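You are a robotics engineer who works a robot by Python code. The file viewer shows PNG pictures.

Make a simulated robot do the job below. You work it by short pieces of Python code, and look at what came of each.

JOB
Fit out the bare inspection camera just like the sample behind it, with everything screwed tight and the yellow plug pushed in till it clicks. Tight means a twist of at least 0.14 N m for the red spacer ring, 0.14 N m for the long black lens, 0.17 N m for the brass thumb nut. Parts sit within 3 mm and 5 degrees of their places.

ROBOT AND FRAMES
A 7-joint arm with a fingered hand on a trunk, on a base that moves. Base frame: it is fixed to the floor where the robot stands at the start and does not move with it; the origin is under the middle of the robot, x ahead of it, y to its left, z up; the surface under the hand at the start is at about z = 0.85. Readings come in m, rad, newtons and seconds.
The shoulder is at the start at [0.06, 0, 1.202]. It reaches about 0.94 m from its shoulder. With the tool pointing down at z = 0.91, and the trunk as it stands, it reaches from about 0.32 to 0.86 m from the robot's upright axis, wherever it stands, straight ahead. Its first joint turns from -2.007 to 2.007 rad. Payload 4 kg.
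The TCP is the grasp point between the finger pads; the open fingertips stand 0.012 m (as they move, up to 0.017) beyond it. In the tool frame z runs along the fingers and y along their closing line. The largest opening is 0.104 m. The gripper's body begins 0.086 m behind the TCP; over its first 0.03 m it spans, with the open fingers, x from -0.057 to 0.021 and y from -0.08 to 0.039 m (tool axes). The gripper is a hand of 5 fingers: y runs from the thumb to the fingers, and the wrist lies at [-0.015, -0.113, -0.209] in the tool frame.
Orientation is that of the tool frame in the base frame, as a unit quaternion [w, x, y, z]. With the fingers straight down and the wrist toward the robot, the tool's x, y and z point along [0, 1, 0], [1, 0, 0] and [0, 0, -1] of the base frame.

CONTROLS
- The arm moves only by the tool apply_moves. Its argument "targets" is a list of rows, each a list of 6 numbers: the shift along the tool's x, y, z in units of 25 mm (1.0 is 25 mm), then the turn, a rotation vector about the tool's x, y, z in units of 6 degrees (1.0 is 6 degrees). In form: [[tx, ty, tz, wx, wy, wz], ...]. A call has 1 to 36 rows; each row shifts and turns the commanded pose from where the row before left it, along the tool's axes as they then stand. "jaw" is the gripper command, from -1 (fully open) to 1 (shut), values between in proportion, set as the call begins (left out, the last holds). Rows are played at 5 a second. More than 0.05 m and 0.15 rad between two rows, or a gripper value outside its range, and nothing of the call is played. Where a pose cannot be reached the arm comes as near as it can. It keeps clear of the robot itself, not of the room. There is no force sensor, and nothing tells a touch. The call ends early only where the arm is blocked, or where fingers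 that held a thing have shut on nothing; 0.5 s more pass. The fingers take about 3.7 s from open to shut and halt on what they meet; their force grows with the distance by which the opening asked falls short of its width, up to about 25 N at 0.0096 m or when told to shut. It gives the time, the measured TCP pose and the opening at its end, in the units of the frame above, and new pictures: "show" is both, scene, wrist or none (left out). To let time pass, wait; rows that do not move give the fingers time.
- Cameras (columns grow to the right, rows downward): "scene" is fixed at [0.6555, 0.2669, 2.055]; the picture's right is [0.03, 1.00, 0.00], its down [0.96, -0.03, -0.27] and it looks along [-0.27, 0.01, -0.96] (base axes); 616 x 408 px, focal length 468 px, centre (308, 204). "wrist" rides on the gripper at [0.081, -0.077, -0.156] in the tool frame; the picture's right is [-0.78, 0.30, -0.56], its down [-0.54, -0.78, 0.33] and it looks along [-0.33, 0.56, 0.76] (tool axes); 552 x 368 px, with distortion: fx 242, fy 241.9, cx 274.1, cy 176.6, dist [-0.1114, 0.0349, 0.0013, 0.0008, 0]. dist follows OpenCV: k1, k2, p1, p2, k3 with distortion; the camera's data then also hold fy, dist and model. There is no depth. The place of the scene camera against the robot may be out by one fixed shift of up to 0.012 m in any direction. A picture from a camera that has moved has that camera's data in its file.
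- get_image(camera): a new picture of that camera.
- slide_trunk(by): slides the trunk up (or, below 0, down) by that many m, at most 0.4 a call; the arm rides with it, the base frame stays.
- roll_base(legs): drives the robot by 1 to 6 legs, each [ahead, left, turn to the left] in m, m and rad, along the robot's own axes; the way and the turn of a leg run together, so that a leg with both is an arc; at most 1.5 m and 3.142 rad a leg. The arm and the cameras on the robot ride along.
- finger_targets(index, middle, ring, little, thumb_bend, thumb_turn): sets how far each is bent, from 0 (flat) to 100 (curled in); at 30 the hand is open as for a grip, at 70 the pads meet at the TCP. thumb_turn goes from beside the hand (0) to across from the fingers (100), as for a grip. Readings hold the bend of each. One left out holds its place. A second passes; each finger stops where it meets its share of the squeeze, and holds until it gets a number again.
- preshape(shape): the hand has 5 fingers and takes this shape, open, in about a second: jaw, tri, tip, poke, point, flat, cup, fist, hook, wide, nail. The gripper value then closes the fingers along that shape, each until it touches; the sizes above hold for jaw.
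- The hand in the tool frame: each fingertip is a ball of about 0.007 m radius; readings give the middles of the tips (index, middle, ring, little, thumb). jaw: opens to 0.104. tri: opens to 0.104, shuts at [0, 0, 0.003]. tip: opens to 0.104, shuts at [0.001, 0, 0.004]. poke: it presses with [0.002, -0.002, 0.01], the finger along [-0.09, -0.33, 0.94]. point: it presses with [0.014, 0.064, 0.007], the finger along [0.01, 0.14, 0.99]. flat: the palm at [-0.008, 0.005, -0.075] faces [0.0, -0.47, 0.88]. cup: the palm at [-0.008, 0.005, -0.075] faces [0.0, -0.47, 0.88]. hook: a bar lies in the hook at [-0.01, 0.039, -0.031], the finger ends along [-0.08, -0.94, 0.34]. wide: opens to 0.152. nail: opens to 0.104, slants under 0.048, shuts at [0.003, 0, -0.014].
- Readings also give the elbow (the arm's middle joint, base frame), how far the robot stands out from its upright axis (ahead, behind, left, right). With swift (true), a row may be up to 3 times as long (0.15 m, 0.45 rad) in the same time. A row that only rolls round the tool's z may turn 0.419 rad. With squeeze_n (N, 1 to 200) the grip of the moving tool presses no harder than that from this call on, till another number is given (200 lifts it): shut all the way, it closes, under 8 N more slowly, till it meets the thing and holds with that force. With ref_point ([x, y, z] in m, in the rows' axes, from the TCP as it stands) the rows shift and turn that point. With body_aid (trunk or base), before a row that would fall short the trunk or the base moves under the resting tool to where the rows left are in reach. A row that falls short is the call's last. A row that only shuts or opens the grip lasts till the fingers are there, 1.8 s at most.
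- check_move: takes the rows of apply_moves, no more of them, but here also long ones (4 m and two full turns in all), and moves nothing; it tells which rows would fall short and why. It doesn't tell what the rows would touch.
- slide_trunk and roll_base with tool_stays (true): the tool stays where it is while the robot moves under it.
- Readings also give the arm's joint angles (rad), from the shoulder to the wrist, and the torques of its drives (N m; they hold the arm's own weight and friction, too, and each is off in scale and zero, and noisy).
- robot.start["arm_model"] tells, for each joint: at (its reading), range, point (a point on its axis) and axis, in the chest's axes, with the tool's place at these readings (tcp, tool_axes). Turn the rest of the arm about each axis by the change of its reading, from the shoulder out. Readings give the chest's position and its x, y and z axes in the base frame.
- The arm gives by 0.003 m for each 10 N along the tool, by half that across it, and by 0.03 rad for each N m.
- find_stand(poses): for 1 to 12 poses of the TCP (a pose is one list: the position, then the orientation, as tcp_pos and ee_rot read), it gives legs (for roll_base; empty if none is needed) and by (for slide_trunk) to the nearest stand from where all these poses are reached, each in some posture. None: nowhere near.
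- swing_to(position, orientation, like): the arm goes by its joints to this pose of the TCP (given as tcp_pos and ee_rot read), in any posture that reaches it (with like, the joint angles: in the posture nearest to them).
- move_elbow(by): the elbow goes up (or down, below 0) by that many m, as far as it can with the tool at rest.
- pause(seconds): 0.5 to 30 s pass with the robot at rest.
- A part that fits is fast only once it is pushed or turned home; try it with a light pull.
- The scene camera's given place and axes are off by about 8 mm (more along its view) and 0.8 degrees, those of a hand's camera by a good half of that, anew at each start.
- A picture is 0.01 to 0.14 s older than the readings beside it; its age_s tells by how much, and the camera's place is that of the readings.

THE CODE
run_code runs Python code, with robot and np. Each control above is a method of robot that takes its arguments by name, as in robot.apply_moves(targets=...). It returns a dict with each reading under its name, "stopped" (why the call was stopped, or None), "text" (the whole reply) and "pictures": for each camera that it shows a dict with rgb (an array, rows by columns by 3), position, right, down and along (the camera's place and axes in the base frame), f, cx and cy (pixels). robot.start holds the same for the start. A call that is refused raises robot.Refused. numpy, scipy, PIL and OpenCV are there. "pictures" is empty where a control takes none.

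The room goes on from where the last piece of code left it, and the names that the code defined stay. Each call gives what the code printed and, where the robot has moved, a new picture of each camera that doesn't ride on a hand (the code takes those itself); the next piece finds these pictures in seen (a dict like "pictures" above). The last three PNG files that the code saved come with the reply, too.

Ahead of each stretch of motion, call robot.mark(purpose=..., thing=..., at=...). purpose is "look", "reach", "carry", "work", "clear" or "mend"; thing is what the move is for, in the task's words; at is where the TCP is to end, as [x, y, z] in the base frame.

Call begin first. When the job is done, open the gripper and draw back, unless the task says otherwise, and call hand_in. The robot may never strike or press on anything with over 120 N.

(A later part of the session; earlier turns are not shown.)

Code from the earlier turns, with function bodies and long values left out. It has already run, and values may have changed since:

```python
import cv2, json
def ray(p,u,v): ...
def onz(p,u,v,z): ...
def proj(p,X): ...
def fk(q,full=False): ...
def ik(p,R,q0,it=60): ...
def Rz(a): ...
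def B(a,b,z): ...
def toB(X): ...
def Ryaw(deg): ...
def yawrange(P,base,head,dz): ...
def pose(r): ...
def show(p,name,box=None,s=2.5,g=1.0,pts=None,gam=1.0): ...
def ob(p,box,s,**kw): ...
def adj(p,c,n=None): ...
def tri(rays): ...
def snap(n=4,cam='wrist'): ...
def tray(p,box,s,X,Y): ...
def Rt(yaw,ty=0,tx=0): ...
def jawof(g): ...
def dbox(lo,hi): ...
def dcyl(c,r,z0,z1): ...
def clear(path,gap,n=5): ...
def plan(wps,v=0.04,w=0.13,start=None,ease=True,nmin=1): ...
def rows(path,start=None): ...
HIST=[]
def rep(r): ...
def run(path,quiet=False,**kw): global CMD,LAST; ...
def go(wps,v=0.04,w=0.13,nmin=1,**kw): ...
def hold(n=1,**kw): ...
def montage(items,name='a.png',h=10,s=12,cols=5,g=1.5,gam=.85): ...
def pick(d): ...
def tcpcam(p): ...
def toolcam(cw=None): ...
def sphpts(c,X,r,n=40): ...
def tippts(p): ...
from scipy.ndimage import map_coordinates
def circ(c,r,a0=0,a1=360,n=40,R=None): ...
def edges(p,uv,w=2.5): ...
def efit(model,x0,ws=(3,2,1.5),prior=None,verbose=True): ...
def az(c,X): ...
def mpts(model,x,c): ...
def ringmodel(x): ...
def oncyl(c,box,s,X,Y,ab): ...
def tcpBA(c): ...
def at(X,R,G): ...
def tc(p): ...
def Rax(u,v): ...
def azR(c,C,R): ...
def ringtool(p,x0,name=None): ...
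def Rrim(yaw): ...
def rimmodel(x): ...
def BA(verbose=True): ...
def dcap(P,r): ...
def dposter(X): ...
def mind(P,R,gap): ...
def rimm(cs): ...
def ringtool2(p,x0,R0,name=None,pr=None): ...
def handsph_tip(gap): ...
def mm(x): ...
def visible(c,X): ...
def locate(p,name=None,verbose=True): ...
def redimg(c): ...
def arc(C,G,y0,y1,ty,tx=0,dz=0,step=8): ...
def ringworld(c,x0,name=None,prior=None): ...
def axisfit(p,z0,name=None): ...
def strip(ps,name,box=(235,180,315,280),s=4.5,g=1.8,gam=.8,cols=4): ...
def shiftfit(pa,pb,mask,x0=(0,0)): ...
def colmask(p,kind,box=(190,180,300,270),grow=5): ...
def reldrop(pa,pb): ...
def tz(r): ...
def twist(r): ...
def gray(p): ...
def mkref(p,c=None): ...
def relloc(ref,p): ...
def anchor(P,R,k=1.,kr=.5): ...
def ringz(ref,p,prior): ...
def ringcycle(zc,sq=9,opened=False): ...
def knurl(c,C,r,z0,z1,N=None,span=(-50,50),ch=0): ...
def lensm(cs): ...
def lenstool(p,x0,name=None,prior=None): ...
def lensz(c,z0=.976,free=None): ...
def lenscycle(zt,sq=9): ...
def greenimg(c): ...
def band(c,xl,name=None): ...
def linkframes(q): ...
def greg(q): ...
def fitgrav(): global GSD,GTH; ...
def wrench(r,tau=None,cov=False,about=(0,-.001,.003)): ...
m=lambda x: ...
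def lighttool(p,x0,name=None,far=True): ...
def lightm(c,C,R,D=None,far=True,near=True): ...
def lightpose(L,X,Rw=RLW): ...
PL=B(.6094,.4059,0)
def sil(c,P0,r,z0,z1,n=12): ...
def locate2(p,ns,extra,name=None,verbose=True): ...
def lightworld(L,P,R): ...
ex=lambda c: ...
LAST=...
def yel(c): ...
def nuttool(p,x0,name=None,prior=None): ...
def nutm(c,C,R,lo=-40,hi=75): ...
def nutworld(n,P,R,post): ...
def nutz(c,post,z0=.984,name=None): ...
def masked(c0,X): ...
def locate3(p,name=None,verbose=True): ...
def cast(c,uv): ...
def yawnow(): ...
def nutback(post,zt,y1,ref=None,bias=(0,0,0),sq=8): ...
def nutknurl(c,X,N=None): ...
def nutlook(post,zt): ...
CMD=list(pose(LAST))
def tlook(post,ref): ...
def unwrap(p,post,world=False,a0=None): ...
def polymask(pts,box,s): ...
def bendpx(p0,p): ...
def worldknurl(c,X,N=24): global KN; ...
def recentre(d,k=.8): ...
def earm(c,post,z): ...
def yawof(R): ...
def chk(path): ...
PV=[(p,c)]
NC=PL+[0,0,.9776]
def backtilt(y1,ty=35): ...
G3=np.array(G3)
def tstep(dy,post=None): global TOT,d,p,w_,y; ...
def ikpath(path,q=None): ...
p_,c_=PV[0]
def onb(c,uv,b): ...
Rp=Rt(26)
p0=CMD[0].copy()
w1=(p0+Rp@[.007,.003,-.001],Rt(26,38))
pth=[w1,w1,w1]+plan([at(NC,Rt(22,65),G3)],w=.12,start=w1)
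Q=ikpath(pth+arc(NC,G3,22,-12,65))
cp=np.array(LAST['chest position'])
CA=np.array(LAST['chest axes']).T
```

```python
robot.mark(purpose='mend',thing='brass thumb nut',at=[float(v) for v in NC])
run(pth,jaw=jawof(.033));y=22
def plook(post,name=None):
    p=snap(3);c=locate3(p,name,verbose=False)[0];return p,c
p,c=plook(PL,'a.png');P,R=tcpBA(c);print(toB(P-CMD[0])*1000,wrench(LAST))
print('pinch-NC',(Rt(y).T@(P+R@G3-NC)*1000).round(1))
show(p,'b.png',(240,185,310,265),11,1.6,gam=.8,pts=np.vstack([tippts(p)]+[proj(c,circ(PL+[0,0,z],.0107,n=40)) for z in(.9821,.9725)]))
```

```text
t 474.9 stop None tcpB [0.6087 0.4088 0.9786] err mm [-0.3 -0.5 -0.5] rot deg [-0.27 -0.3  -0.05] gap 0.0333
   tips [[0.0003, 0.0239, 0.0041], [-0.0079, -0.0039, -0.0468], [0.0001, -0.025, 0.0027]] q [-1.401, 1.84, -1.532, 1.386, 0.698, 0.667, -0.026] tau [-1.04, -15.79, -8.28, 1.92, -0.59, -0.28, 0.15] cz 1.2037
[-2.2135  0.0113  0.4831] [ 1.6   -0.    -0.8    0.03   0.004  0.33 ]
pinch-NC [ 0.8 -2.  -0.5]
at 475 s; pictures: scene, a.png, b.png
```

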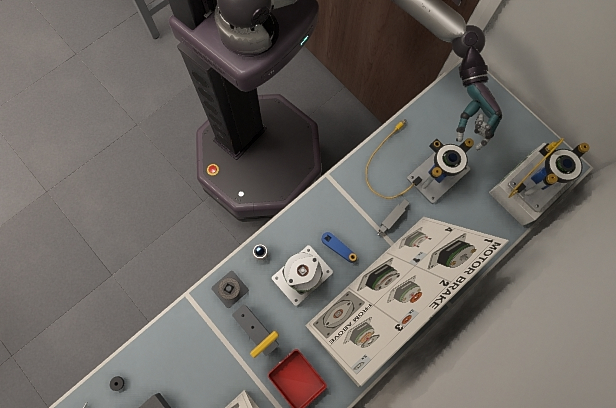

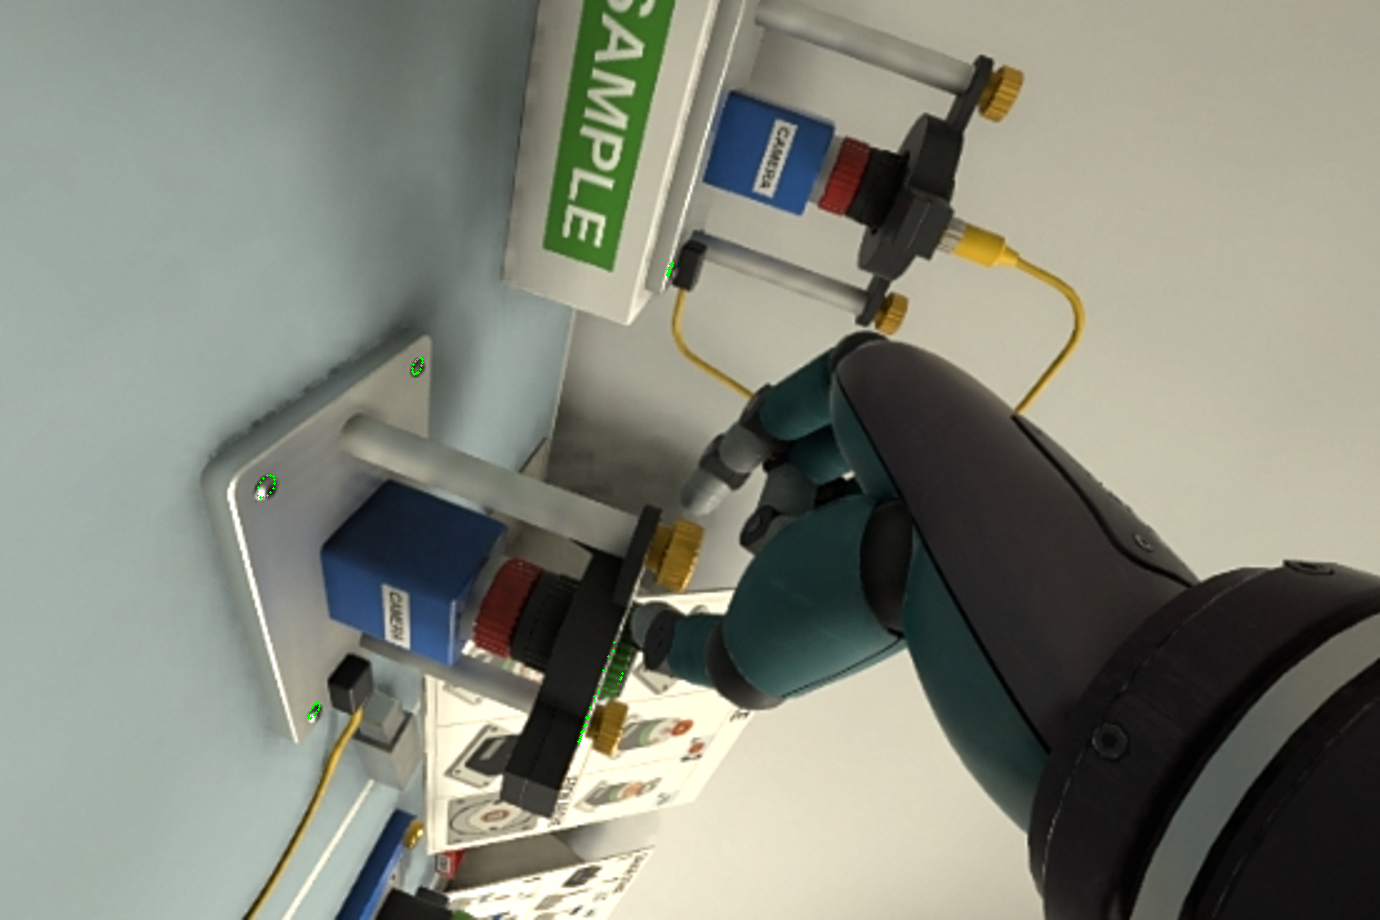

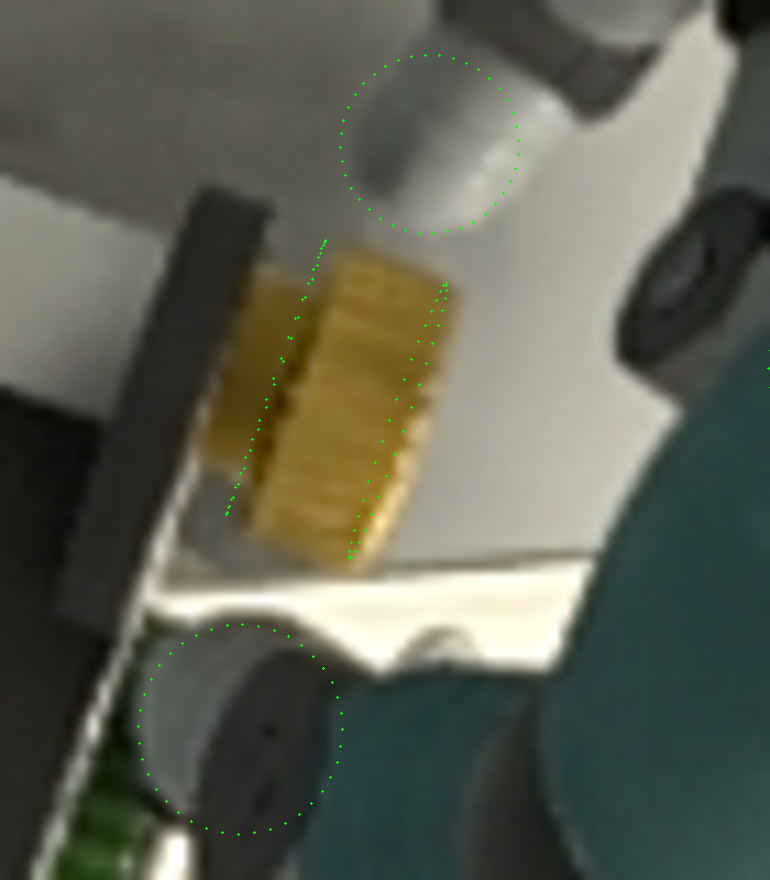

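```python
PV.append((p,c))
NCk=PL+[0,0,.9786]
CMD[0]=CMD[0]+Rt(y)@np.array([.0008,-.0016,.0005])
run([at(NC,Rt(y,65),G3)]*6,jaw=1,squeeze_n=24,quiet=True)
def kprof(c,post,t0,zs=np.linspace(.9760,.9812,9),r=.0106):
    I=0
    for z in zs:
        uv=proj(c,circ(post+[0,0,z],r,t0[0],t0[-1],len(t0)));I=I+map_coordinates(np.asarray(c['rgb'],float)[...,:2].mean(2),[uv[:,1],uv[:,0]],order=3)
    return I/len(zs)
LOG=[]
def flook(post):
    p=snap(6);c=locate3(p,verbose=False)[0];P,R=tcpBA(c);yy=yawof(R);LOG.append((p,c,LAST))
    d=Rt(yy).T@(post+[0,0,.9786]-(P+R@G3))
    print('yaw %.1f'%yy,'nut-pinch',(d*1000).round(1),'knurl',worldknurl(c,post+[0,0,.9835]),wrench(LAST),'gap',LAST['finger_gap'],[LAST['fingertips'][i] for i in(0,4)],LAST['joint torques'][4:],bendpx(LOG[0][0],p))
    return p,d
p,d=flook(PL)
for k in range(2):
    run(arc(NC,G3,y,y-4,65,step=2),quiet=True);y-=4
    p,d=flook(PL)
strip([l[0] for l in LOG],'a.png',(240,185,310,265),6)
```

```text
Traceback (most recent call last):
  File "code129", line 16, in <module>
    p,d=flook(PL)
        ~~~~~^^^^
  File "code129", line 14, in flook
    print('yaw %.1f'%yy,'nut-pinch',(d*1000).round(1),'knurl',worldknurl(c,post+[0,0,.9835]),wrench(LAST),'gap',LAST['finger_gap'],[LAST['fingertips'][i] for i in(0,4)],LAST['joint torques'][4:],bendpx(LOG[0][0],p))
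                                                                                                                                                                                                          ~~~~~~^^^
KeyError: 0
at 477 s; pictures: scene
```

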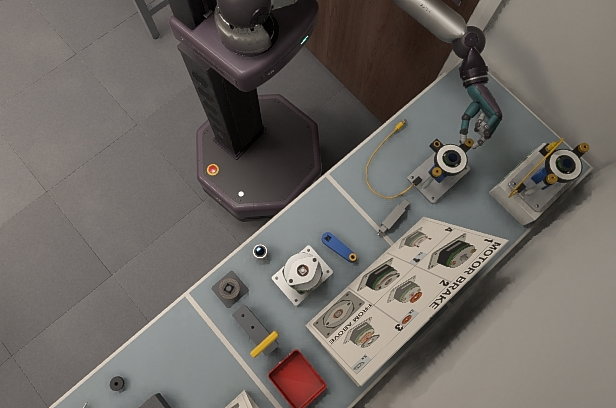

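```python
FL=[]
def flook(post):
    p=snap(6);c=locate3(p,verbose=False)[0];P,R=tcpBA(c);yy=yawof(R);FL.append((p,c,LAST))
    d=Rt(yy).T@(post+[0,0,.9786]-(P+R@G3))
    print('yaw %.1f'%yy,'nut-pinch',(d*1000).round(1),'knurl',worldknurl(c,post+[0,0,.9835]),wrench(LAST),'gap',LAST['finger_gap'],[LAST['fingertips'][i] for i in(0,4)],LAST['joint torques'][4:],bendpx(FL[0][0],p))
    return p,d
p,d=flook(PL)
show(p,'b.png',(240,185,310,265),11,1.6,gam=.8,pts=tippts(p))
```

```text
yaw 22.0 nut-pinch [ 0.5  1.  -0.3] knurl [8.27 1.32] [ 2.8    1.5   -0.6    0.033  0.001  0.156] gap 0.0159 [[0.0012, 0.0134, 0.0032], [0.0001, -0.0167, 0.0031]] [-0.51, -0.89, 0.15] (array([0., 0.]), array([0., 0.]))
at 477 s; pictures: b.png
```

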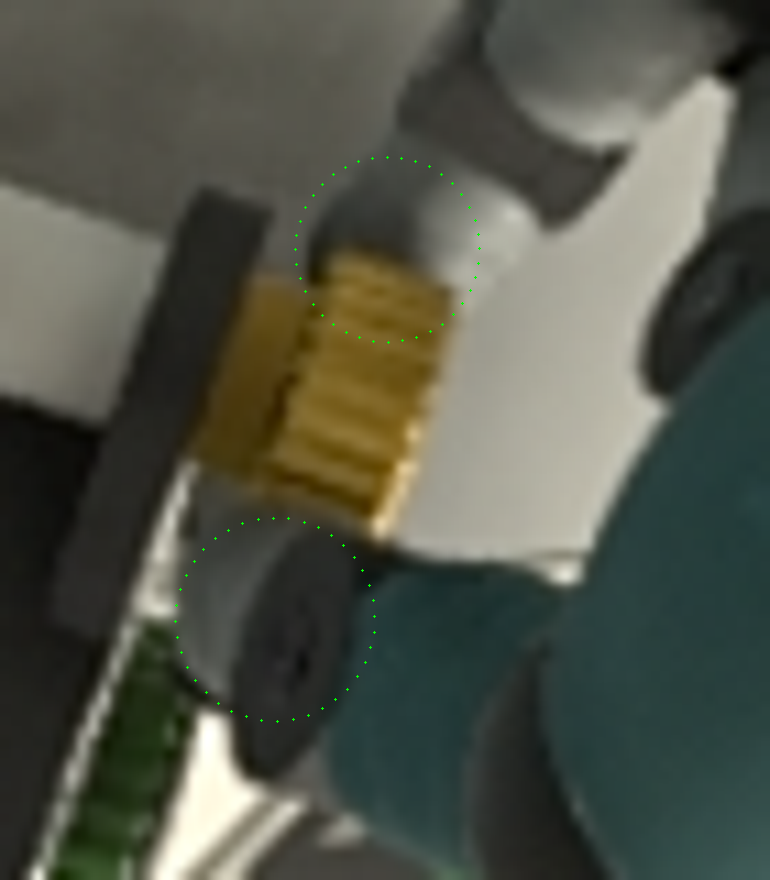

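```python
robot.mark(purpose='work',thing='brass thumb nut',at=[float(v) for v in NC])
for k in range(2):
    run(arc(NC,G3,y,y-4,65,step=2),quiet=True);y-=4
    p,d=flook(PL)
def unwrapimg(FLs,post,name,a0=None):
    a=az(FLs[0][1],post) if a0 is None else a0;t=np.arange(a-70,a+50,.1);rows_=[]
    for p_,c_,*_ in FLs:
        im=[]
        for z in np.linspace(.9845,.9725,80):
            uv=proj(c_,circ(post+[0,0,z],.0106,t[0],t[-1],len(t)))
            im.append(np.stack([map_coordinates(np.asarray(p_['rgb'],float)[...,ch],[uv[:,1],uv[:,0]],order=3) for ch in (0,)],-1)[:,0])
        im=np.array(im);m=im[25:60].mean();rows_+= [np.clip((im-m)*4+128,0,255),np.zeros((3,len(t)))]
    I=np.vstack(rows_);I[:,::150]=255;cv2.imwrite(name,I.astype(np.uint8))
strip([l[0] for l in FL],'a.png',(240,185,310,265),6)
unwrapimg([PV[-1]]+FL,PL,'b.png')
```

```text
yaw 18.0 nut-pinch [ 0.8  0.6 -0.7] knurl [8.42 4.16] [ 2.4    1.8   -0.5    0.029 -0.011  0.335] gap 0.0152 [[0.0014, 0.012, 0.003], [0.0001, -0.0167, 0.0031]] [-0.67, -0.65, 0.21] (array([0.2, 0.3]), array([0.1, 0.3]))
yaw 14.2 nut-pinch [ 0.2  0.4 -0.7] knurl [9.93 1.28] [ 2.4    2.8   -0.2    0.091 -0.005  0.439] gap 0.015 [[0.0014, 0.012, 0.003], [0.0001, -0.0167, 0.0031]] [-0.68, -0.67, 0.21] (array([0.3, 0.6]), array([0.1, 0.5]))
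at 478 s; pictures: scene, a.png, b.png
```

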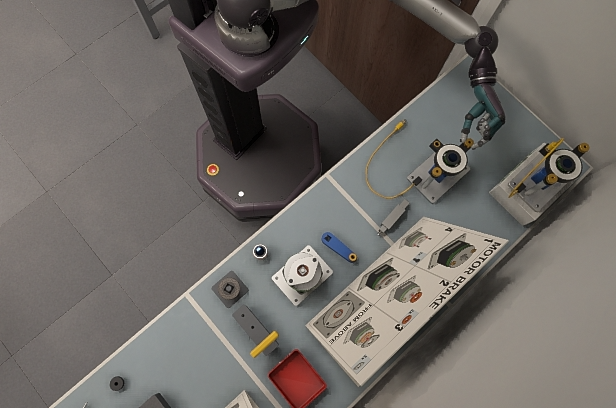

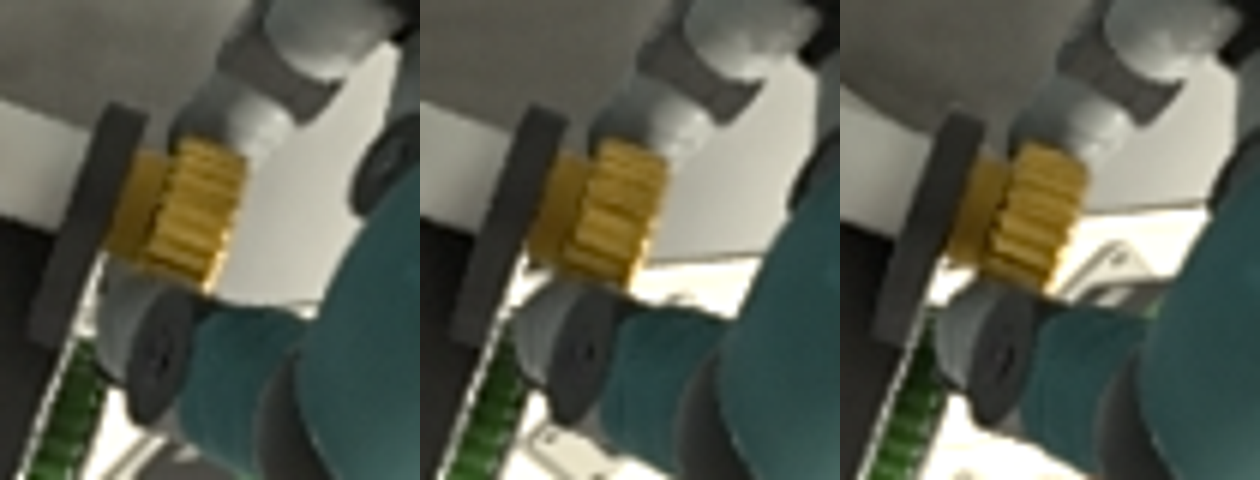

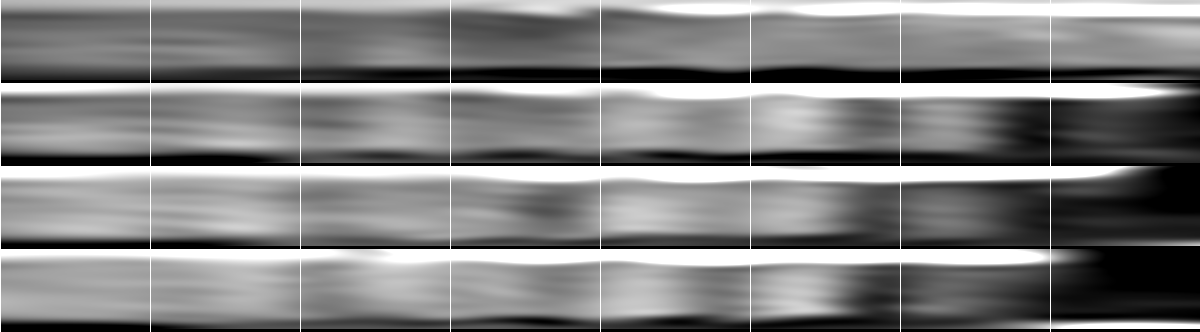

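```python
for k in range(2):
    run(arc(NC,G3,y,y-4,65,step=2),quiet=True);y-=4
    p,d=flook(PL)
    if LAST['stopped'] or abs(d[0])>.0018 or abs(twist(LAST))>.004: break
strip([l[0] for l in FL[-3:]],'a.png',(240,185,310,265),6)
unwrapimg(FL,PL,'b.png')
```

```text
yaw 9.9 nut-pinch [ 1.   0.2 -0.8] knurl [8.48 2.62] [ 4.1    2.4   -0.4    0.103  0.002  0.367] gap 0.0144 [[0.0014, 0.012, 0.003], [-0.0006, -0.0171, 0.0024]] [-0.69, -0.78, 0.21] (array([0.8, 0.4]), array([0.3, 0.7]))
yaw 6.3 nut-pinch [ 1.4 -0.3 -0.9] knurl [2.14 0.5 ] [ 5.     1.3    0.5    0.094 -0.007  0.422] gap 0.0145 [[0.0014, 0.012, 0.003], [-0.0006, -0.0171, 0.0024]] [-0.51, -0.55, 0.27] (array([0.8, 0.4]), array([0.5, 0.8]))
at 480 s; pictures: scene, a.png, b.png
```

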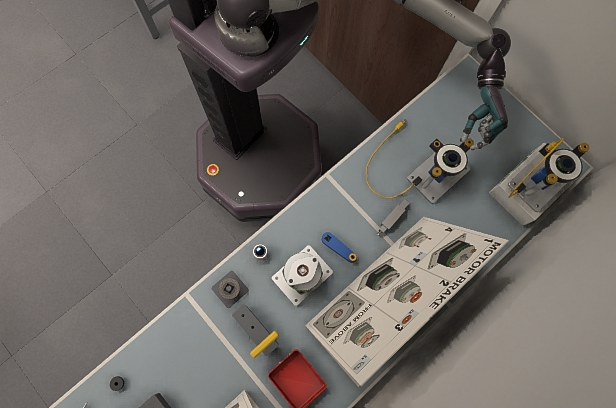

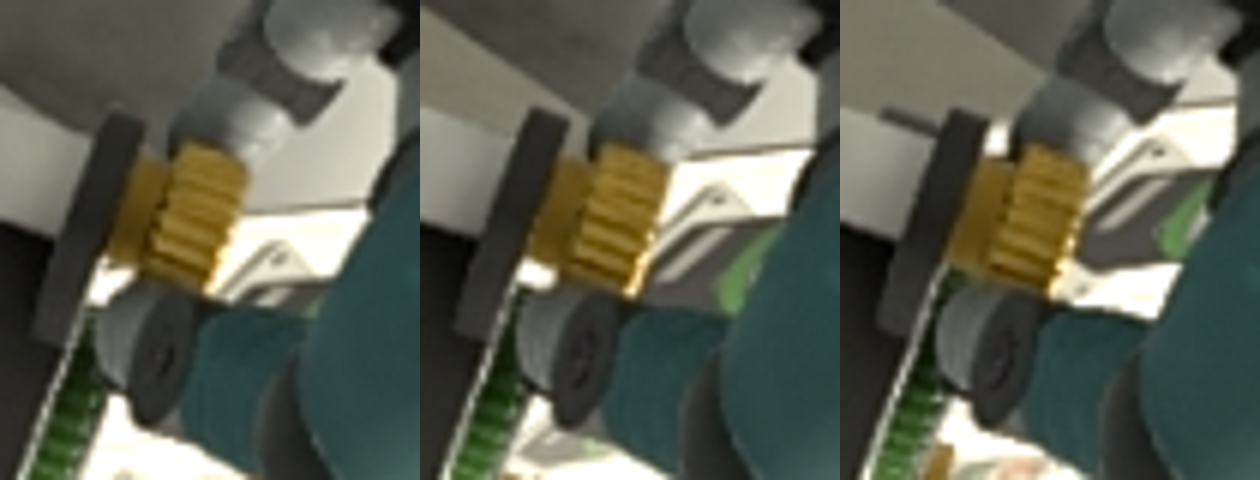

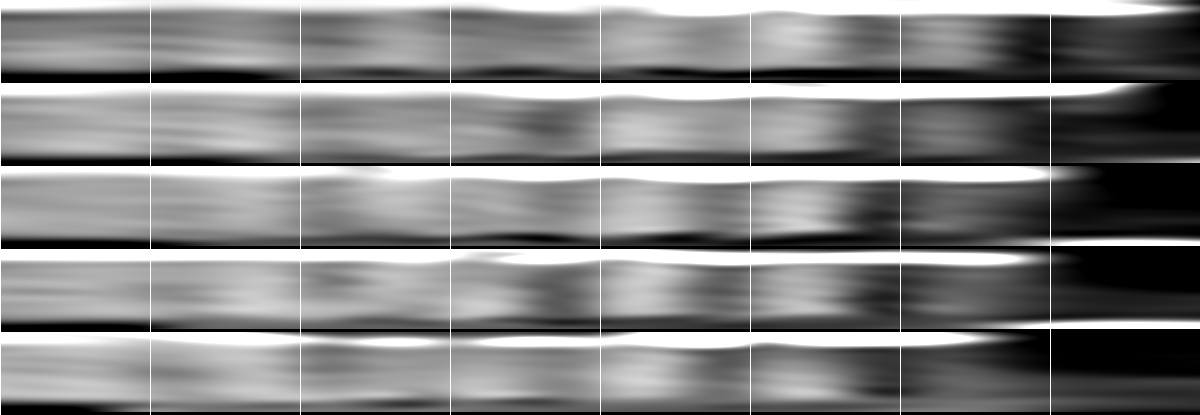

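```python
wrench(LAST,cov=True)
RS=[LAST]+[robot.pause(seconds=.5) for k in range(4)]
for r in RS: print(r['joint torques'],wrench(r),r['finger_gap'],r['fingertips'][4])
print()
for l in FL: print(l[2]['joint angles'],l[2]['joint torques'])
```

```text
sd [0.5005 0.8194 0.3356 0.0952 0.039  0.1839]
[-2.29, -18.93, -7.1, -0.5, -0.51, -0.55, 0.27] [ 5.     1.3    0.5    0.094 -0.007  0.422] 0.0145 [-0.0006, -0.0171, 0.0024]
[-2.69, -18.92, -6.95, 0.04, -0.46, -0.65, 0.21] [4.3   0.6   0.8   0.038 0.011 0.129] 0.0145 [-0.0006, -0.0171, 0.0024]
[-2.79, -18.87, -6.93, -0.17, -0.45, -0.62, 0.23] [4.6   0.5   0.8   0.036 0.006 0.171] 0.0145 [-0.0003, -0.0175, 0.0028]
[-2.77, -18.49, -6.69, -0.63, -0.23, -0.64, 0.27] [5.2   0.9   1.6   0.077 0.001 0.273] 0.0145 [-0.0003, -0.0175, 0.0028]
[-2.9, -18.45, -6.6, -0.39, -0.23, -0.68, 0.24] [4.8   0.5   1.7   0.048 0.007 0.131] 0.0145 [-0.0003, -0.0175, 0.0028]

[-1.396, 1.84, -1.532, 1.382, 0.696, 0.667, -0.026] [-1.86, -16.68, -8.43, 0.79, -0.51, -0.89, 0.15]
[-1.361, 1.845, -1.559, 1.314, 0.672, 0.766, 0.024] [-1.34, -16.52, -8.22, 0.98, -0.67, -0.65, 0.21]
[-1.323, 1.848, -1.583, 1.241, 0.646, 0.864, 0.077] [-0.88, -17.09, -8.14, 0.91, -0.68, -0.67, 0.21]
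[-1.279, 1.82, -1.566, 1.164, 0.567, 0.953, 0.157] [-1.81, -18.85, -7.9, 0.0, -0.69, -0.78, 0.21]
[-1.237, 1.815, -1.578, 1.091, 0.55, 1.042, 0.195] [-2.29, -18.93, -7.1, -0.5, -0.51, -0.55, 0.27]
at 482 s; pictures: scene
```

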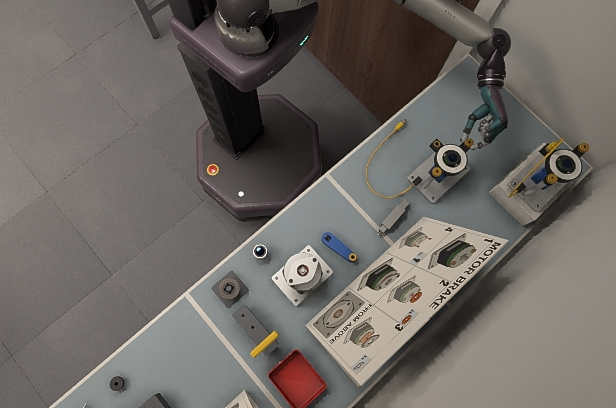

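```python
ref=mkref(FL[-1][0],FL[-1][1]);P0=tcpBA(FL[-1][1])[0];C0=CMD[0].copy()
for k in range(1,4):
    run([(C0+Rt(y)@np.array([.002*k,0,0]),CMD[1])],quiet=True)
    p=snap(4);c,res=relloc(ref,p);P,R=tcpBA(c);mv=Rt(y).T@(P-P0)*1000;w_=wrench(LAST);FL.append((p,c,LAST))
    print(2*k,'moved',mv.round(2),round(res,2),w_,LAST['finger_gap'],[LAST['fingertips'][i] for i in(0,4)],bendpx(FL[0][0],p))
    if mv[0]>2.5 or w_[0]>19: break
strip([l[0] for l in FL[-3:]],'a.png',(240,185,310,265),6)
unwrapimg(FL,PL,'b.png')
```

```text
2 moved [-0.09 -0.04 -0.92] 0.05 [ 7.3    0.3    1.2    0.001 -0.007  0.308] 0.0145 [[0.0024, 0.0116, 0.0028], [0.0012, -0.017, 0.0033]] (array([-0.9,  0.5]), array([-0.4,  0.3]))
4 moved [ 0.3   0.03 -1.04] 0.06 [ 9.1    2.7    0.9    0.081 -0.02   0.589] 0.0145 [[0.0024, 0.0116, 0.0028], [0.0015, -0.0184, 0.0028]] (array([-0.9,  0.7]), array([-0.5,  0.3]))
6 moved [13.19  0.34 -0.85] 0.23 [-6.9   -0.9   -1.7   -0.026  0.027  0.08 ] 0.0132 [[0.0018, 0.006, 0.002], [0.0058, -0.009, 0.0014]] (array([-1.7, -9.6]), array([-1.8,  4.3]))
at 484 s; pictures: scene, a.png, b.png
```

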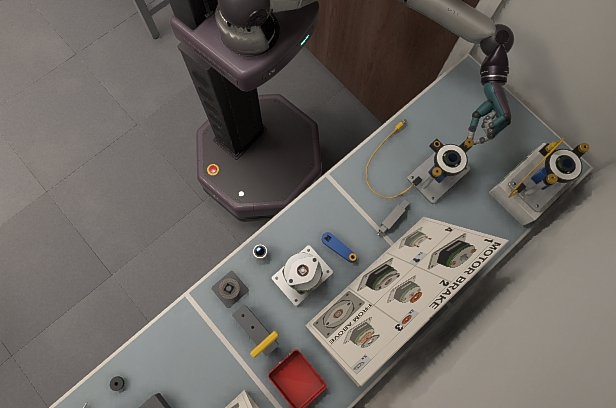

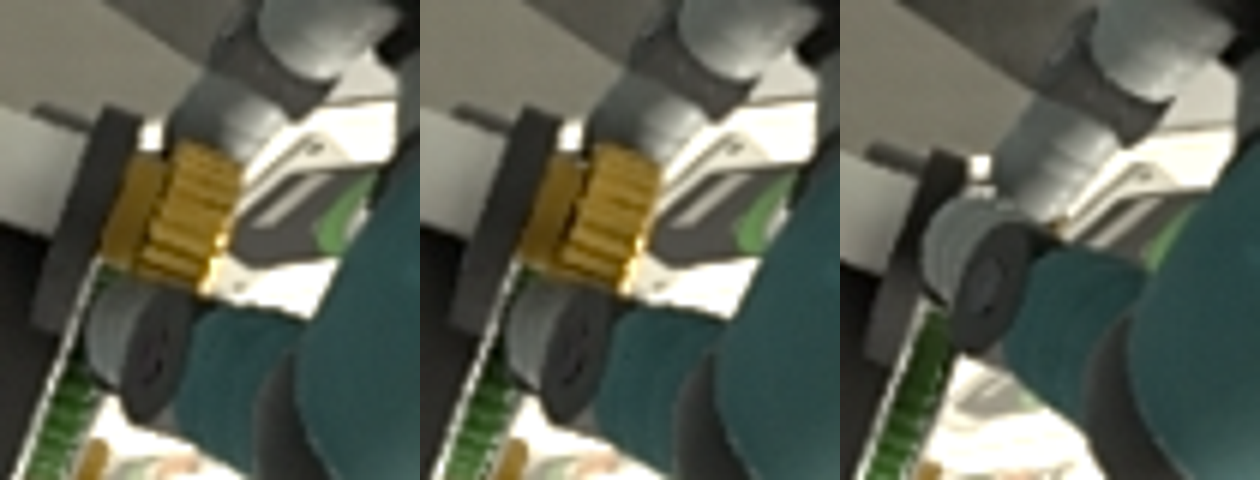

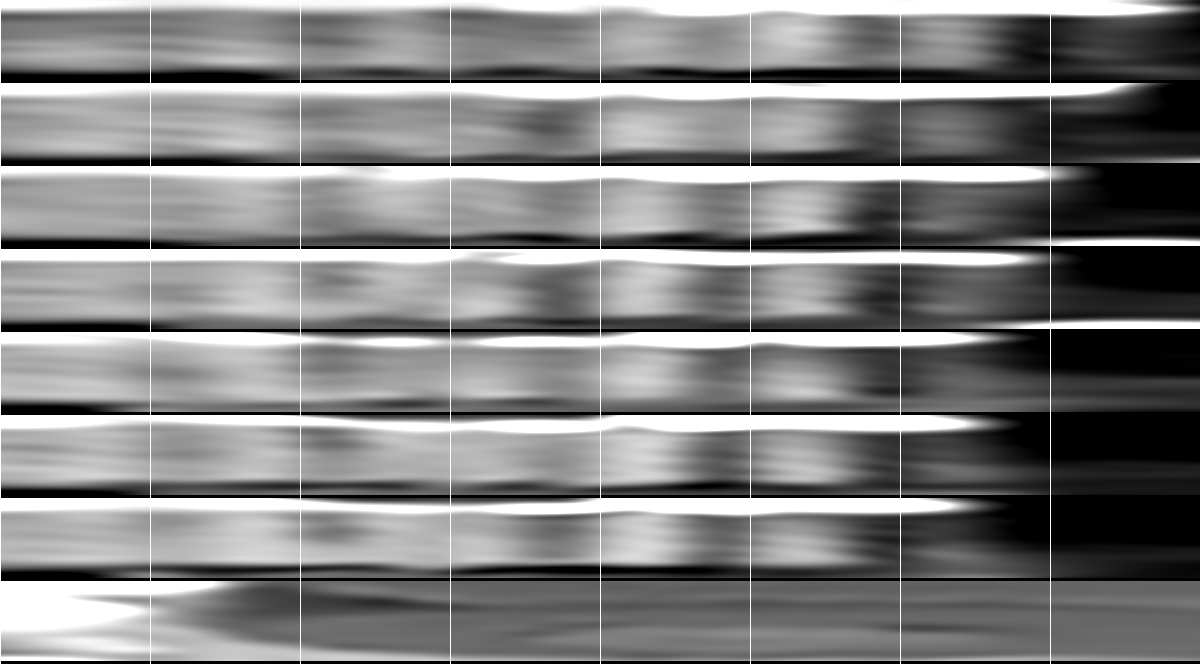

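```python
for i in range(len(HIST)-9,len(HIST)):
    P_,R_,r=HIST[i];print(i,r['clock'],(Rt(yawof(R_)).T@(np.array(r['tcp_pos'])-P_)*1000).round(1),r['bend'],wrench(r))
for i in (128,129,130): print(HIST[i][2]['fingertips'],HIST[i][2]['bend'])
robot.mark(purpose='mend',thing='brass thumb nut',at=[float(v) for v in NC])
cur=tuple(CMD)
a_=arc(NC,G3,y,24,65,step=5);off=cur[0]-at(NC,Rt(y,65),G3)[0]
pth=[cur]*4+[(P_+off*(1-(k+1)/len(a_)),R_) for k,(P_,R_) in enumerate(a_)]
run(pth,jaw=jawof(.032),quiet=True);y=24
FL0=FL;FL=[]
p,d=flook(PL)
unwrapimg([FL0[0],FL0[2],PV[-1]]+FL,PL,'b.png')
strip([PV[-1][0],p],'a.png',(240,185,310,265),8)
```

```text
198 474.9 [-0.3 -0.4  0.5] [57.0, 93.0, 95.0, 96.0, 58.0, 100.0] [ 1.6   -0.    -0.8    0.03   0.004  0.33 ]
199 476.6 [-0.9 -0.1 -0.4] [66.0, 97.0, 99.0, 100.0, 62.0, 100.0] [ 2.8    1.5   -0.6    0.033  0.001  0.156]
200 477.5 [-0.8  0.1 -0.1] [66.0, 100.0, 100.0, 100.0, 62.0, 100.0] [ 2.4    1.8   -0.5    0.029 -0.011  0.335]
201 478.4 [-0.9  1.1  0.1] [66.0, 100.0, 100.0, 100.0, 62.0, 100.0] [ 2.4    2.8   -0.2    0.091 -0.005  0.439]
202 479.2 [-1.8  1.5  0. ] [67.0, 100.0, 100.0, 100.0, 62.0, 100.0] [ 4.1    2.4   -0.4    0.103  0.002  0.367]
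203 480.1 [-1.8  1.7  0.1] [67.0, 100.0, 100.0, 100.0, 62.0, 100.0] [ 5.     1.3    0.5    0.094 -0.007  0.422]
204 482.6 [-4.   2.4 -0.5] [67.0, 100.0, 100.0, 100.0, 62.0, 100.0] [ 7.3    0.3    1.2    0.001 -0.007  0.308]
205 483.1 [-5.7  2.4 -0.6] [67.0, 100.0, 100.0, 100.0, 62.0, 100.0] [ 9.1    2.7    0.9    0.081 -0.02   0.589]
206 483.9 [ 6.4  1.9 -0.3] [71.0, 100.0, 100.0, 100.0, 66.0, 99.0] [-6.9   -0.9   -1.7   -0.026  0.027  0.08 ]
[[0.0073, 0.001, 0.0026], [-0.0086, -0.0014, -0.0594], [-0.0249, -0.0039, -0.066], [-0.0371, -0.0062, -0.0702], [0.0056, -0.0048, -0.0001]] [72.0, 100.0, 100.0, 100.0, 68.0, 99.0]
[[0.0038, -0.0006, 0.0033], [-0.0092, -0.0037, -0.0512], [-0.0249, -0.0072, -0.0585], [-0.0374, -0.0082, -0.0652], [-0.0031, -0.0069, 0.0037]] [71.0, 96.0, 97.0, 98.0, 70.0, 100.0]
[[0.0029, 0.0015, 0.0042], [-0.0084, -0.004, -0.0474], [-0.0246, -0.0073, -0.0548], [-0.0358, -0.0083, -0.0632], [-0.0032, -0.0071, 0.0028]] [70.0, 94.0, 96.0, 97.0, 70.0, 100.0]
yaw 24.8 nut-pinch [-10.2  -4.1  -2.4] knurl [14.67  1.51] [-16.9   -20.    -12.4    -0.185   0.035  -0.748] gap 0.0416 [[0.0001, 0.0231, 0.0039], [0.0032, -0.0158, 0.0014]] [-3.78, 4.11, -1.08] (array([0., 0.]), array([0., 0.]))
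at 489 s; pictures: scene, b.png, a.png
```

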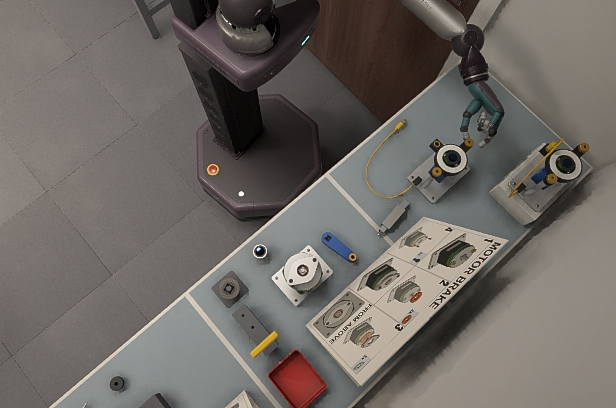

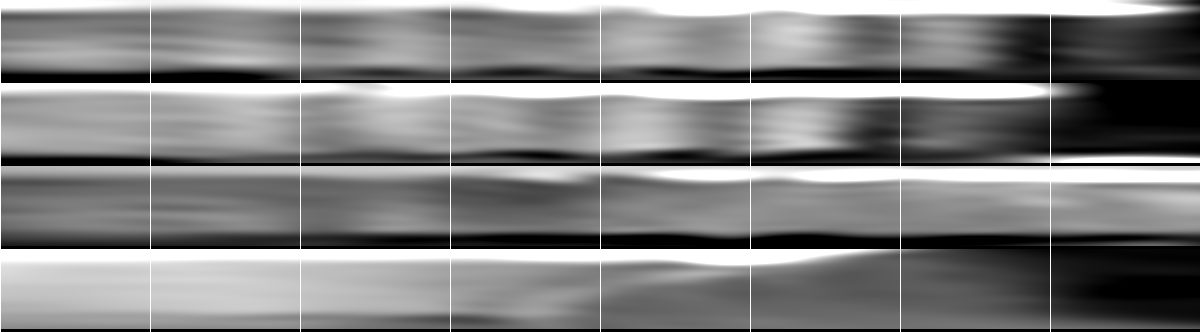

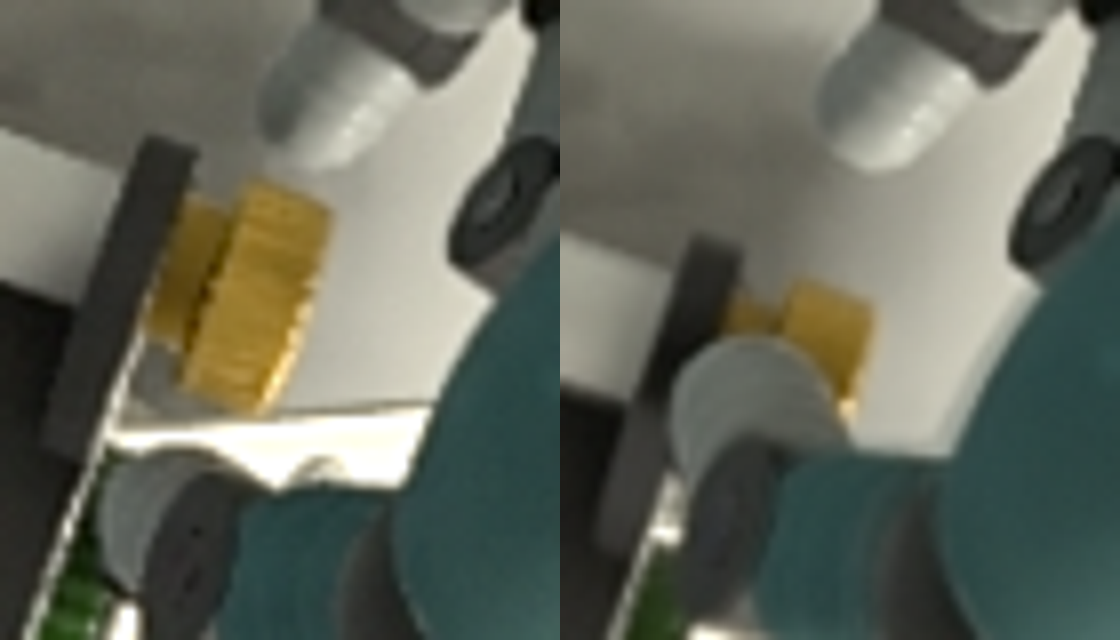

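```python
C0=CMD[0].copy();Rp=Rt(y)
run([(C0+Rp@np.array(v)/1000,CMD[1]) for v in([8,5,1.5],[15,8,3],[21,6,3],[24,3,2])])
p,d=flook(PL)
unwrapimg([FL0[0],FL0[2],PV[-1]]+FL[-1:],PL,'b.png')
strip([PV[-1][0],p],'a.png',(240,185,310,265),8)
```

```text
t 492.2 stop None tcpB [0.6128 0.4236 0.972 ] err mm [11.  -8.7 -5.1] rot deg [-0.15 -0.28  0.5 ] gap 0.0439
   tips [[0.0001, 0.0231, 0.0039], [-0.0092, -0.0037, -0.0471], [-0.0009, -0.0177, 0.0005]] q [-1.414, 1.799, -1.475, 1.375, 0.595, 0.618, 0.037] tau [-11.99, -22.06, -11.44, -0.37, -1.04, 1.54, -0.1] cz 1.2023
yaw 24.5 nut-pinch [-11.8  -6.3  -6.5] knurl [8.57 1.61] [ 19.3   -19.7   -13.4     0.087   0.004   0.318] gap 0.0439 [[0.0001, 0.0231, 0.0039], [-0.0009, -0.0177, 0.0005]] [-1.04, 1.54, -0.1] (array([3.4, 2.4]), array([ 0.2, -0.1]))
at 494 s; pictures: scene, b.png, a.png
```

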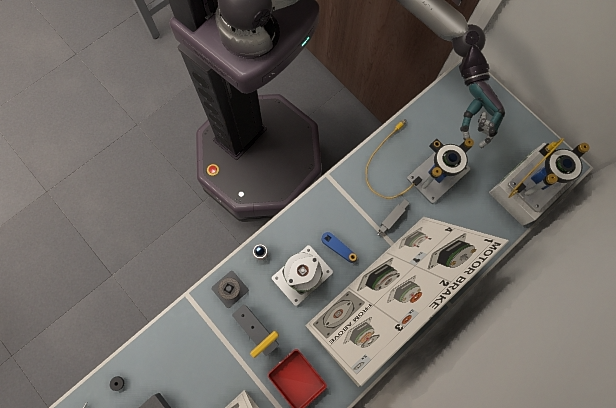

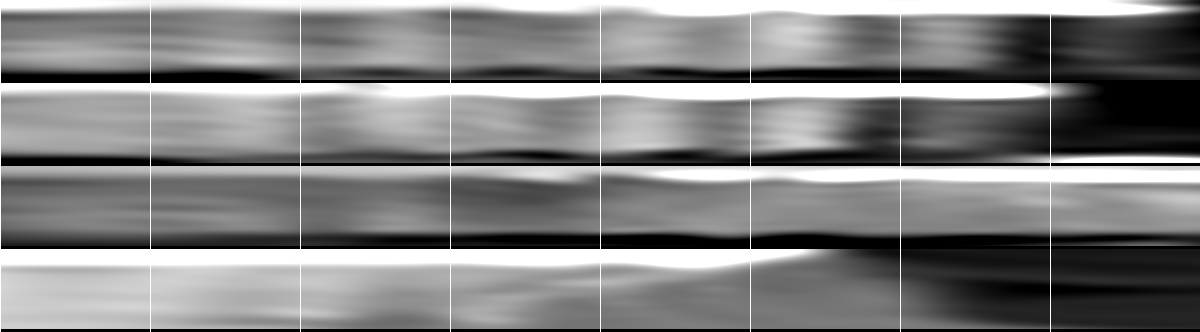

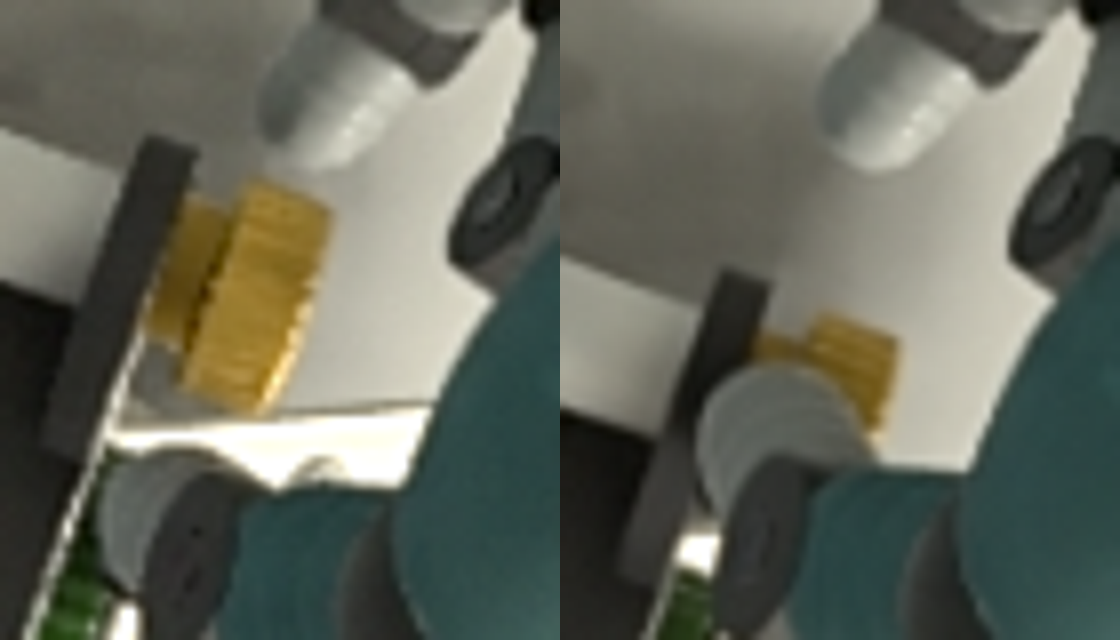

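```python
print(LAST['text'])
p=snap(8);c=locate3(p,verbose=False)[0]
show(p,'a.png',(235,205,335,290),11,1.7,gam=.7)
s=snap(8,'scene');show(s,'b.png',(440,105,510,175),13,1.5,gam=.8)
show(p,'c.png',(200,120,400,320),5,1.6,gam=.8,pts=tippts(p))
```

```text
clock: 492.2
tcp_pos: [0.2009, 0.7174, 0.972]
ee_rot: [0.526, 0.189, 0.821, -0.119]
finger_gap: 0.0439
shape: tip
bend: [57.0, 93.0, 95.0, 96.0, 50.0, 100.0]
fingertips: [[0.0001, 0.0231, 0.0039], [-0.0092, -0.0037, -0.0471], [-0.0249, -0.0075, -0.0545], [-0.036, -0.0079, -0.0617], [-0.0009, -0.0177, 0.0005]]
joint angles: [-1.414, 1.799, -1.475, 1.375, 0.595, 0.618, 0.037]
joint torques: [-11.99, -22.06, -11.44, -0.37, -1.04, 1.54, -0.1]
elbow: [-0.2456, 0.4287, 1.1234]
joints allow a turn about the tool's z of: [0.0, -2.094]
trunk travel left (down, up): [-0.783, 0.207]
robot x, y, heading: [-0.074, 0.1186, 0.842]
stands out: [0.665, 0.276, 0.407, 0.276]
chest position: [-0.0706, 0.1261, 1.2023]
chest axes: [[0.6711, 0.7414, -0.005], [-0.7414, 0.6711, -0.001], [0.0026, 0.0044, 1.0]]
at 501 s; pictures: a.png, b.png, c.png
```

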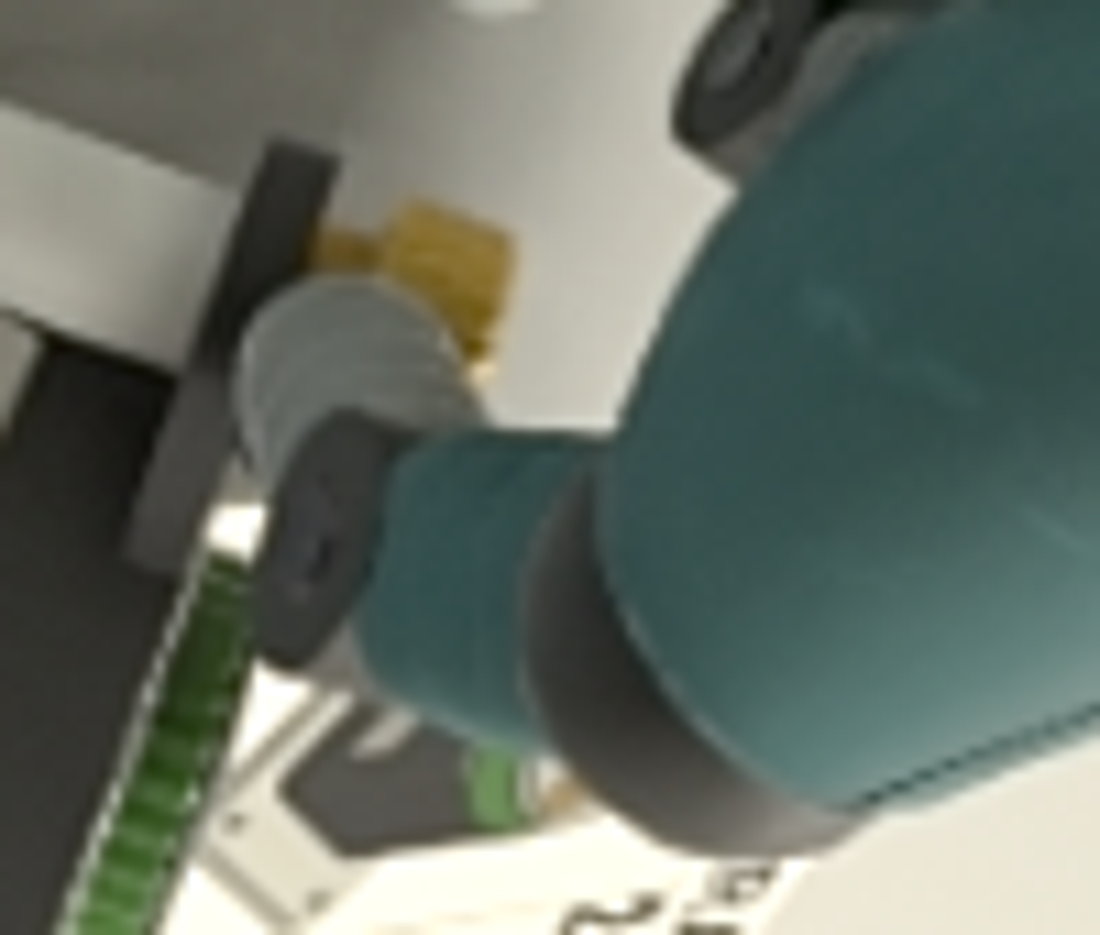

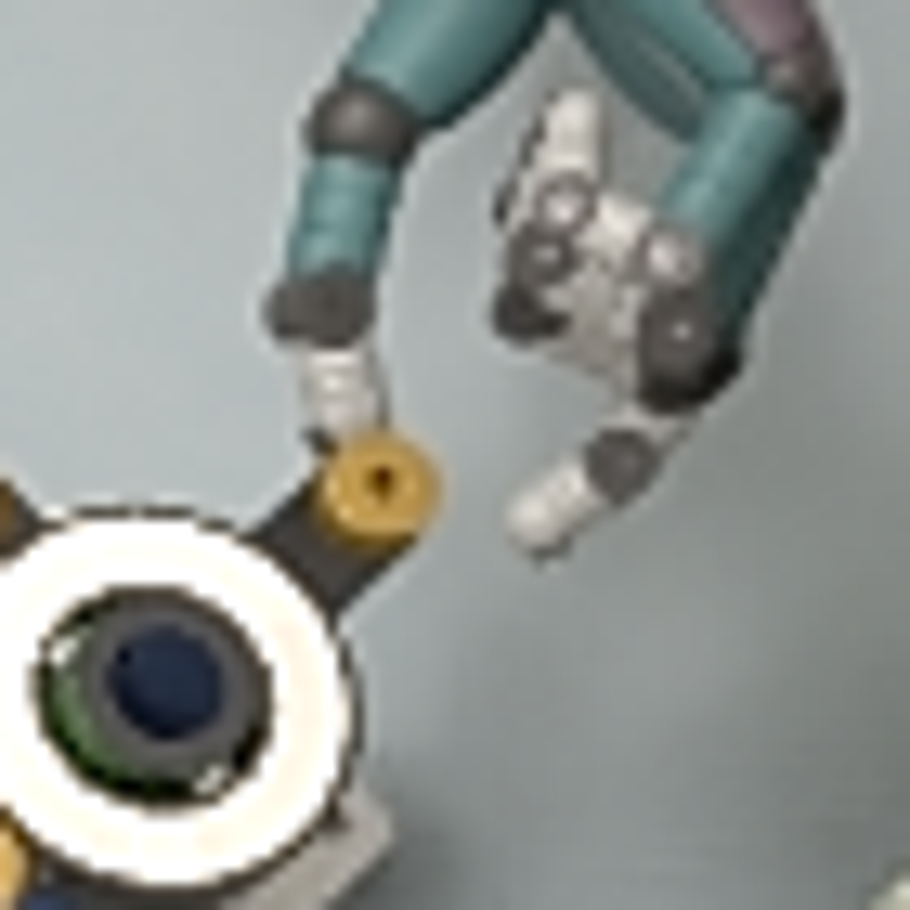

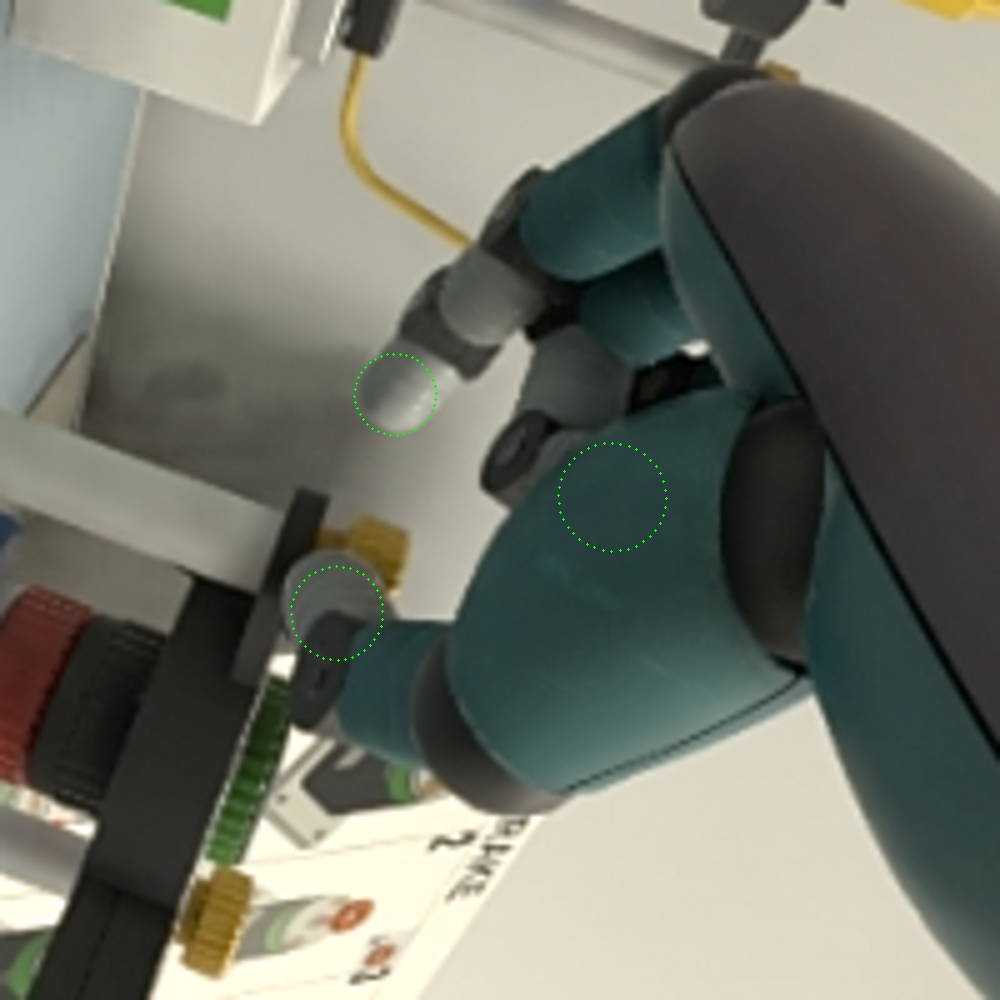

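```python
tgt=(C0+Rp@np.array([.016,.005,.0048]),CMD[1])
run([((CMD[0]+tgt[0])/2,tgt[1]),tgt,tgt,tgt],jaw=jawof(.019))
p,d=flook(PL)
s=snap(4,'scene');show(s,'b.png',(440,105,510,175),10,1.5,gam=.8)
strip([FL[-2][0],p],'a.png',(240,185,320,275),8)
```

```text
t 504.1 stop None tcpB [0.6084 0.425  0.9731] err mm [ 1.5 -0.9 -1.2] rot deg [-0.3  -0.19  0.11] gap 0.0178
   tips [[0.0011, 0.0085, 0.0023], [-0.0089, -0.004, -0.0496], [-0.0005, -0.0132, 0.0005]] q [-1.403, 1.799, -1.475, 1.361, 0.59, 0.632, 0.038] tau [-1.84, -18.02, -9.29, 0.89, -0.76, -0.4, 0.2] cz 1.2026
yaw 24.0 nut-pinch [-13.7  -3.7  -6.9] knurl [6.86 6.45] [ 3.4    0.5   -3.     0.048  0.003  0.55 ] gap 0.0178 [[0.0011, 0.0085, 0.0023], [-0.0005, -0.0132, 0.0005]] [-0.76, -0.4, 0.2] (array([ 6.4, -6.9]), array([-4.2, 14.8]))
at 504 s; pictures: scene, b.png, a.png
```

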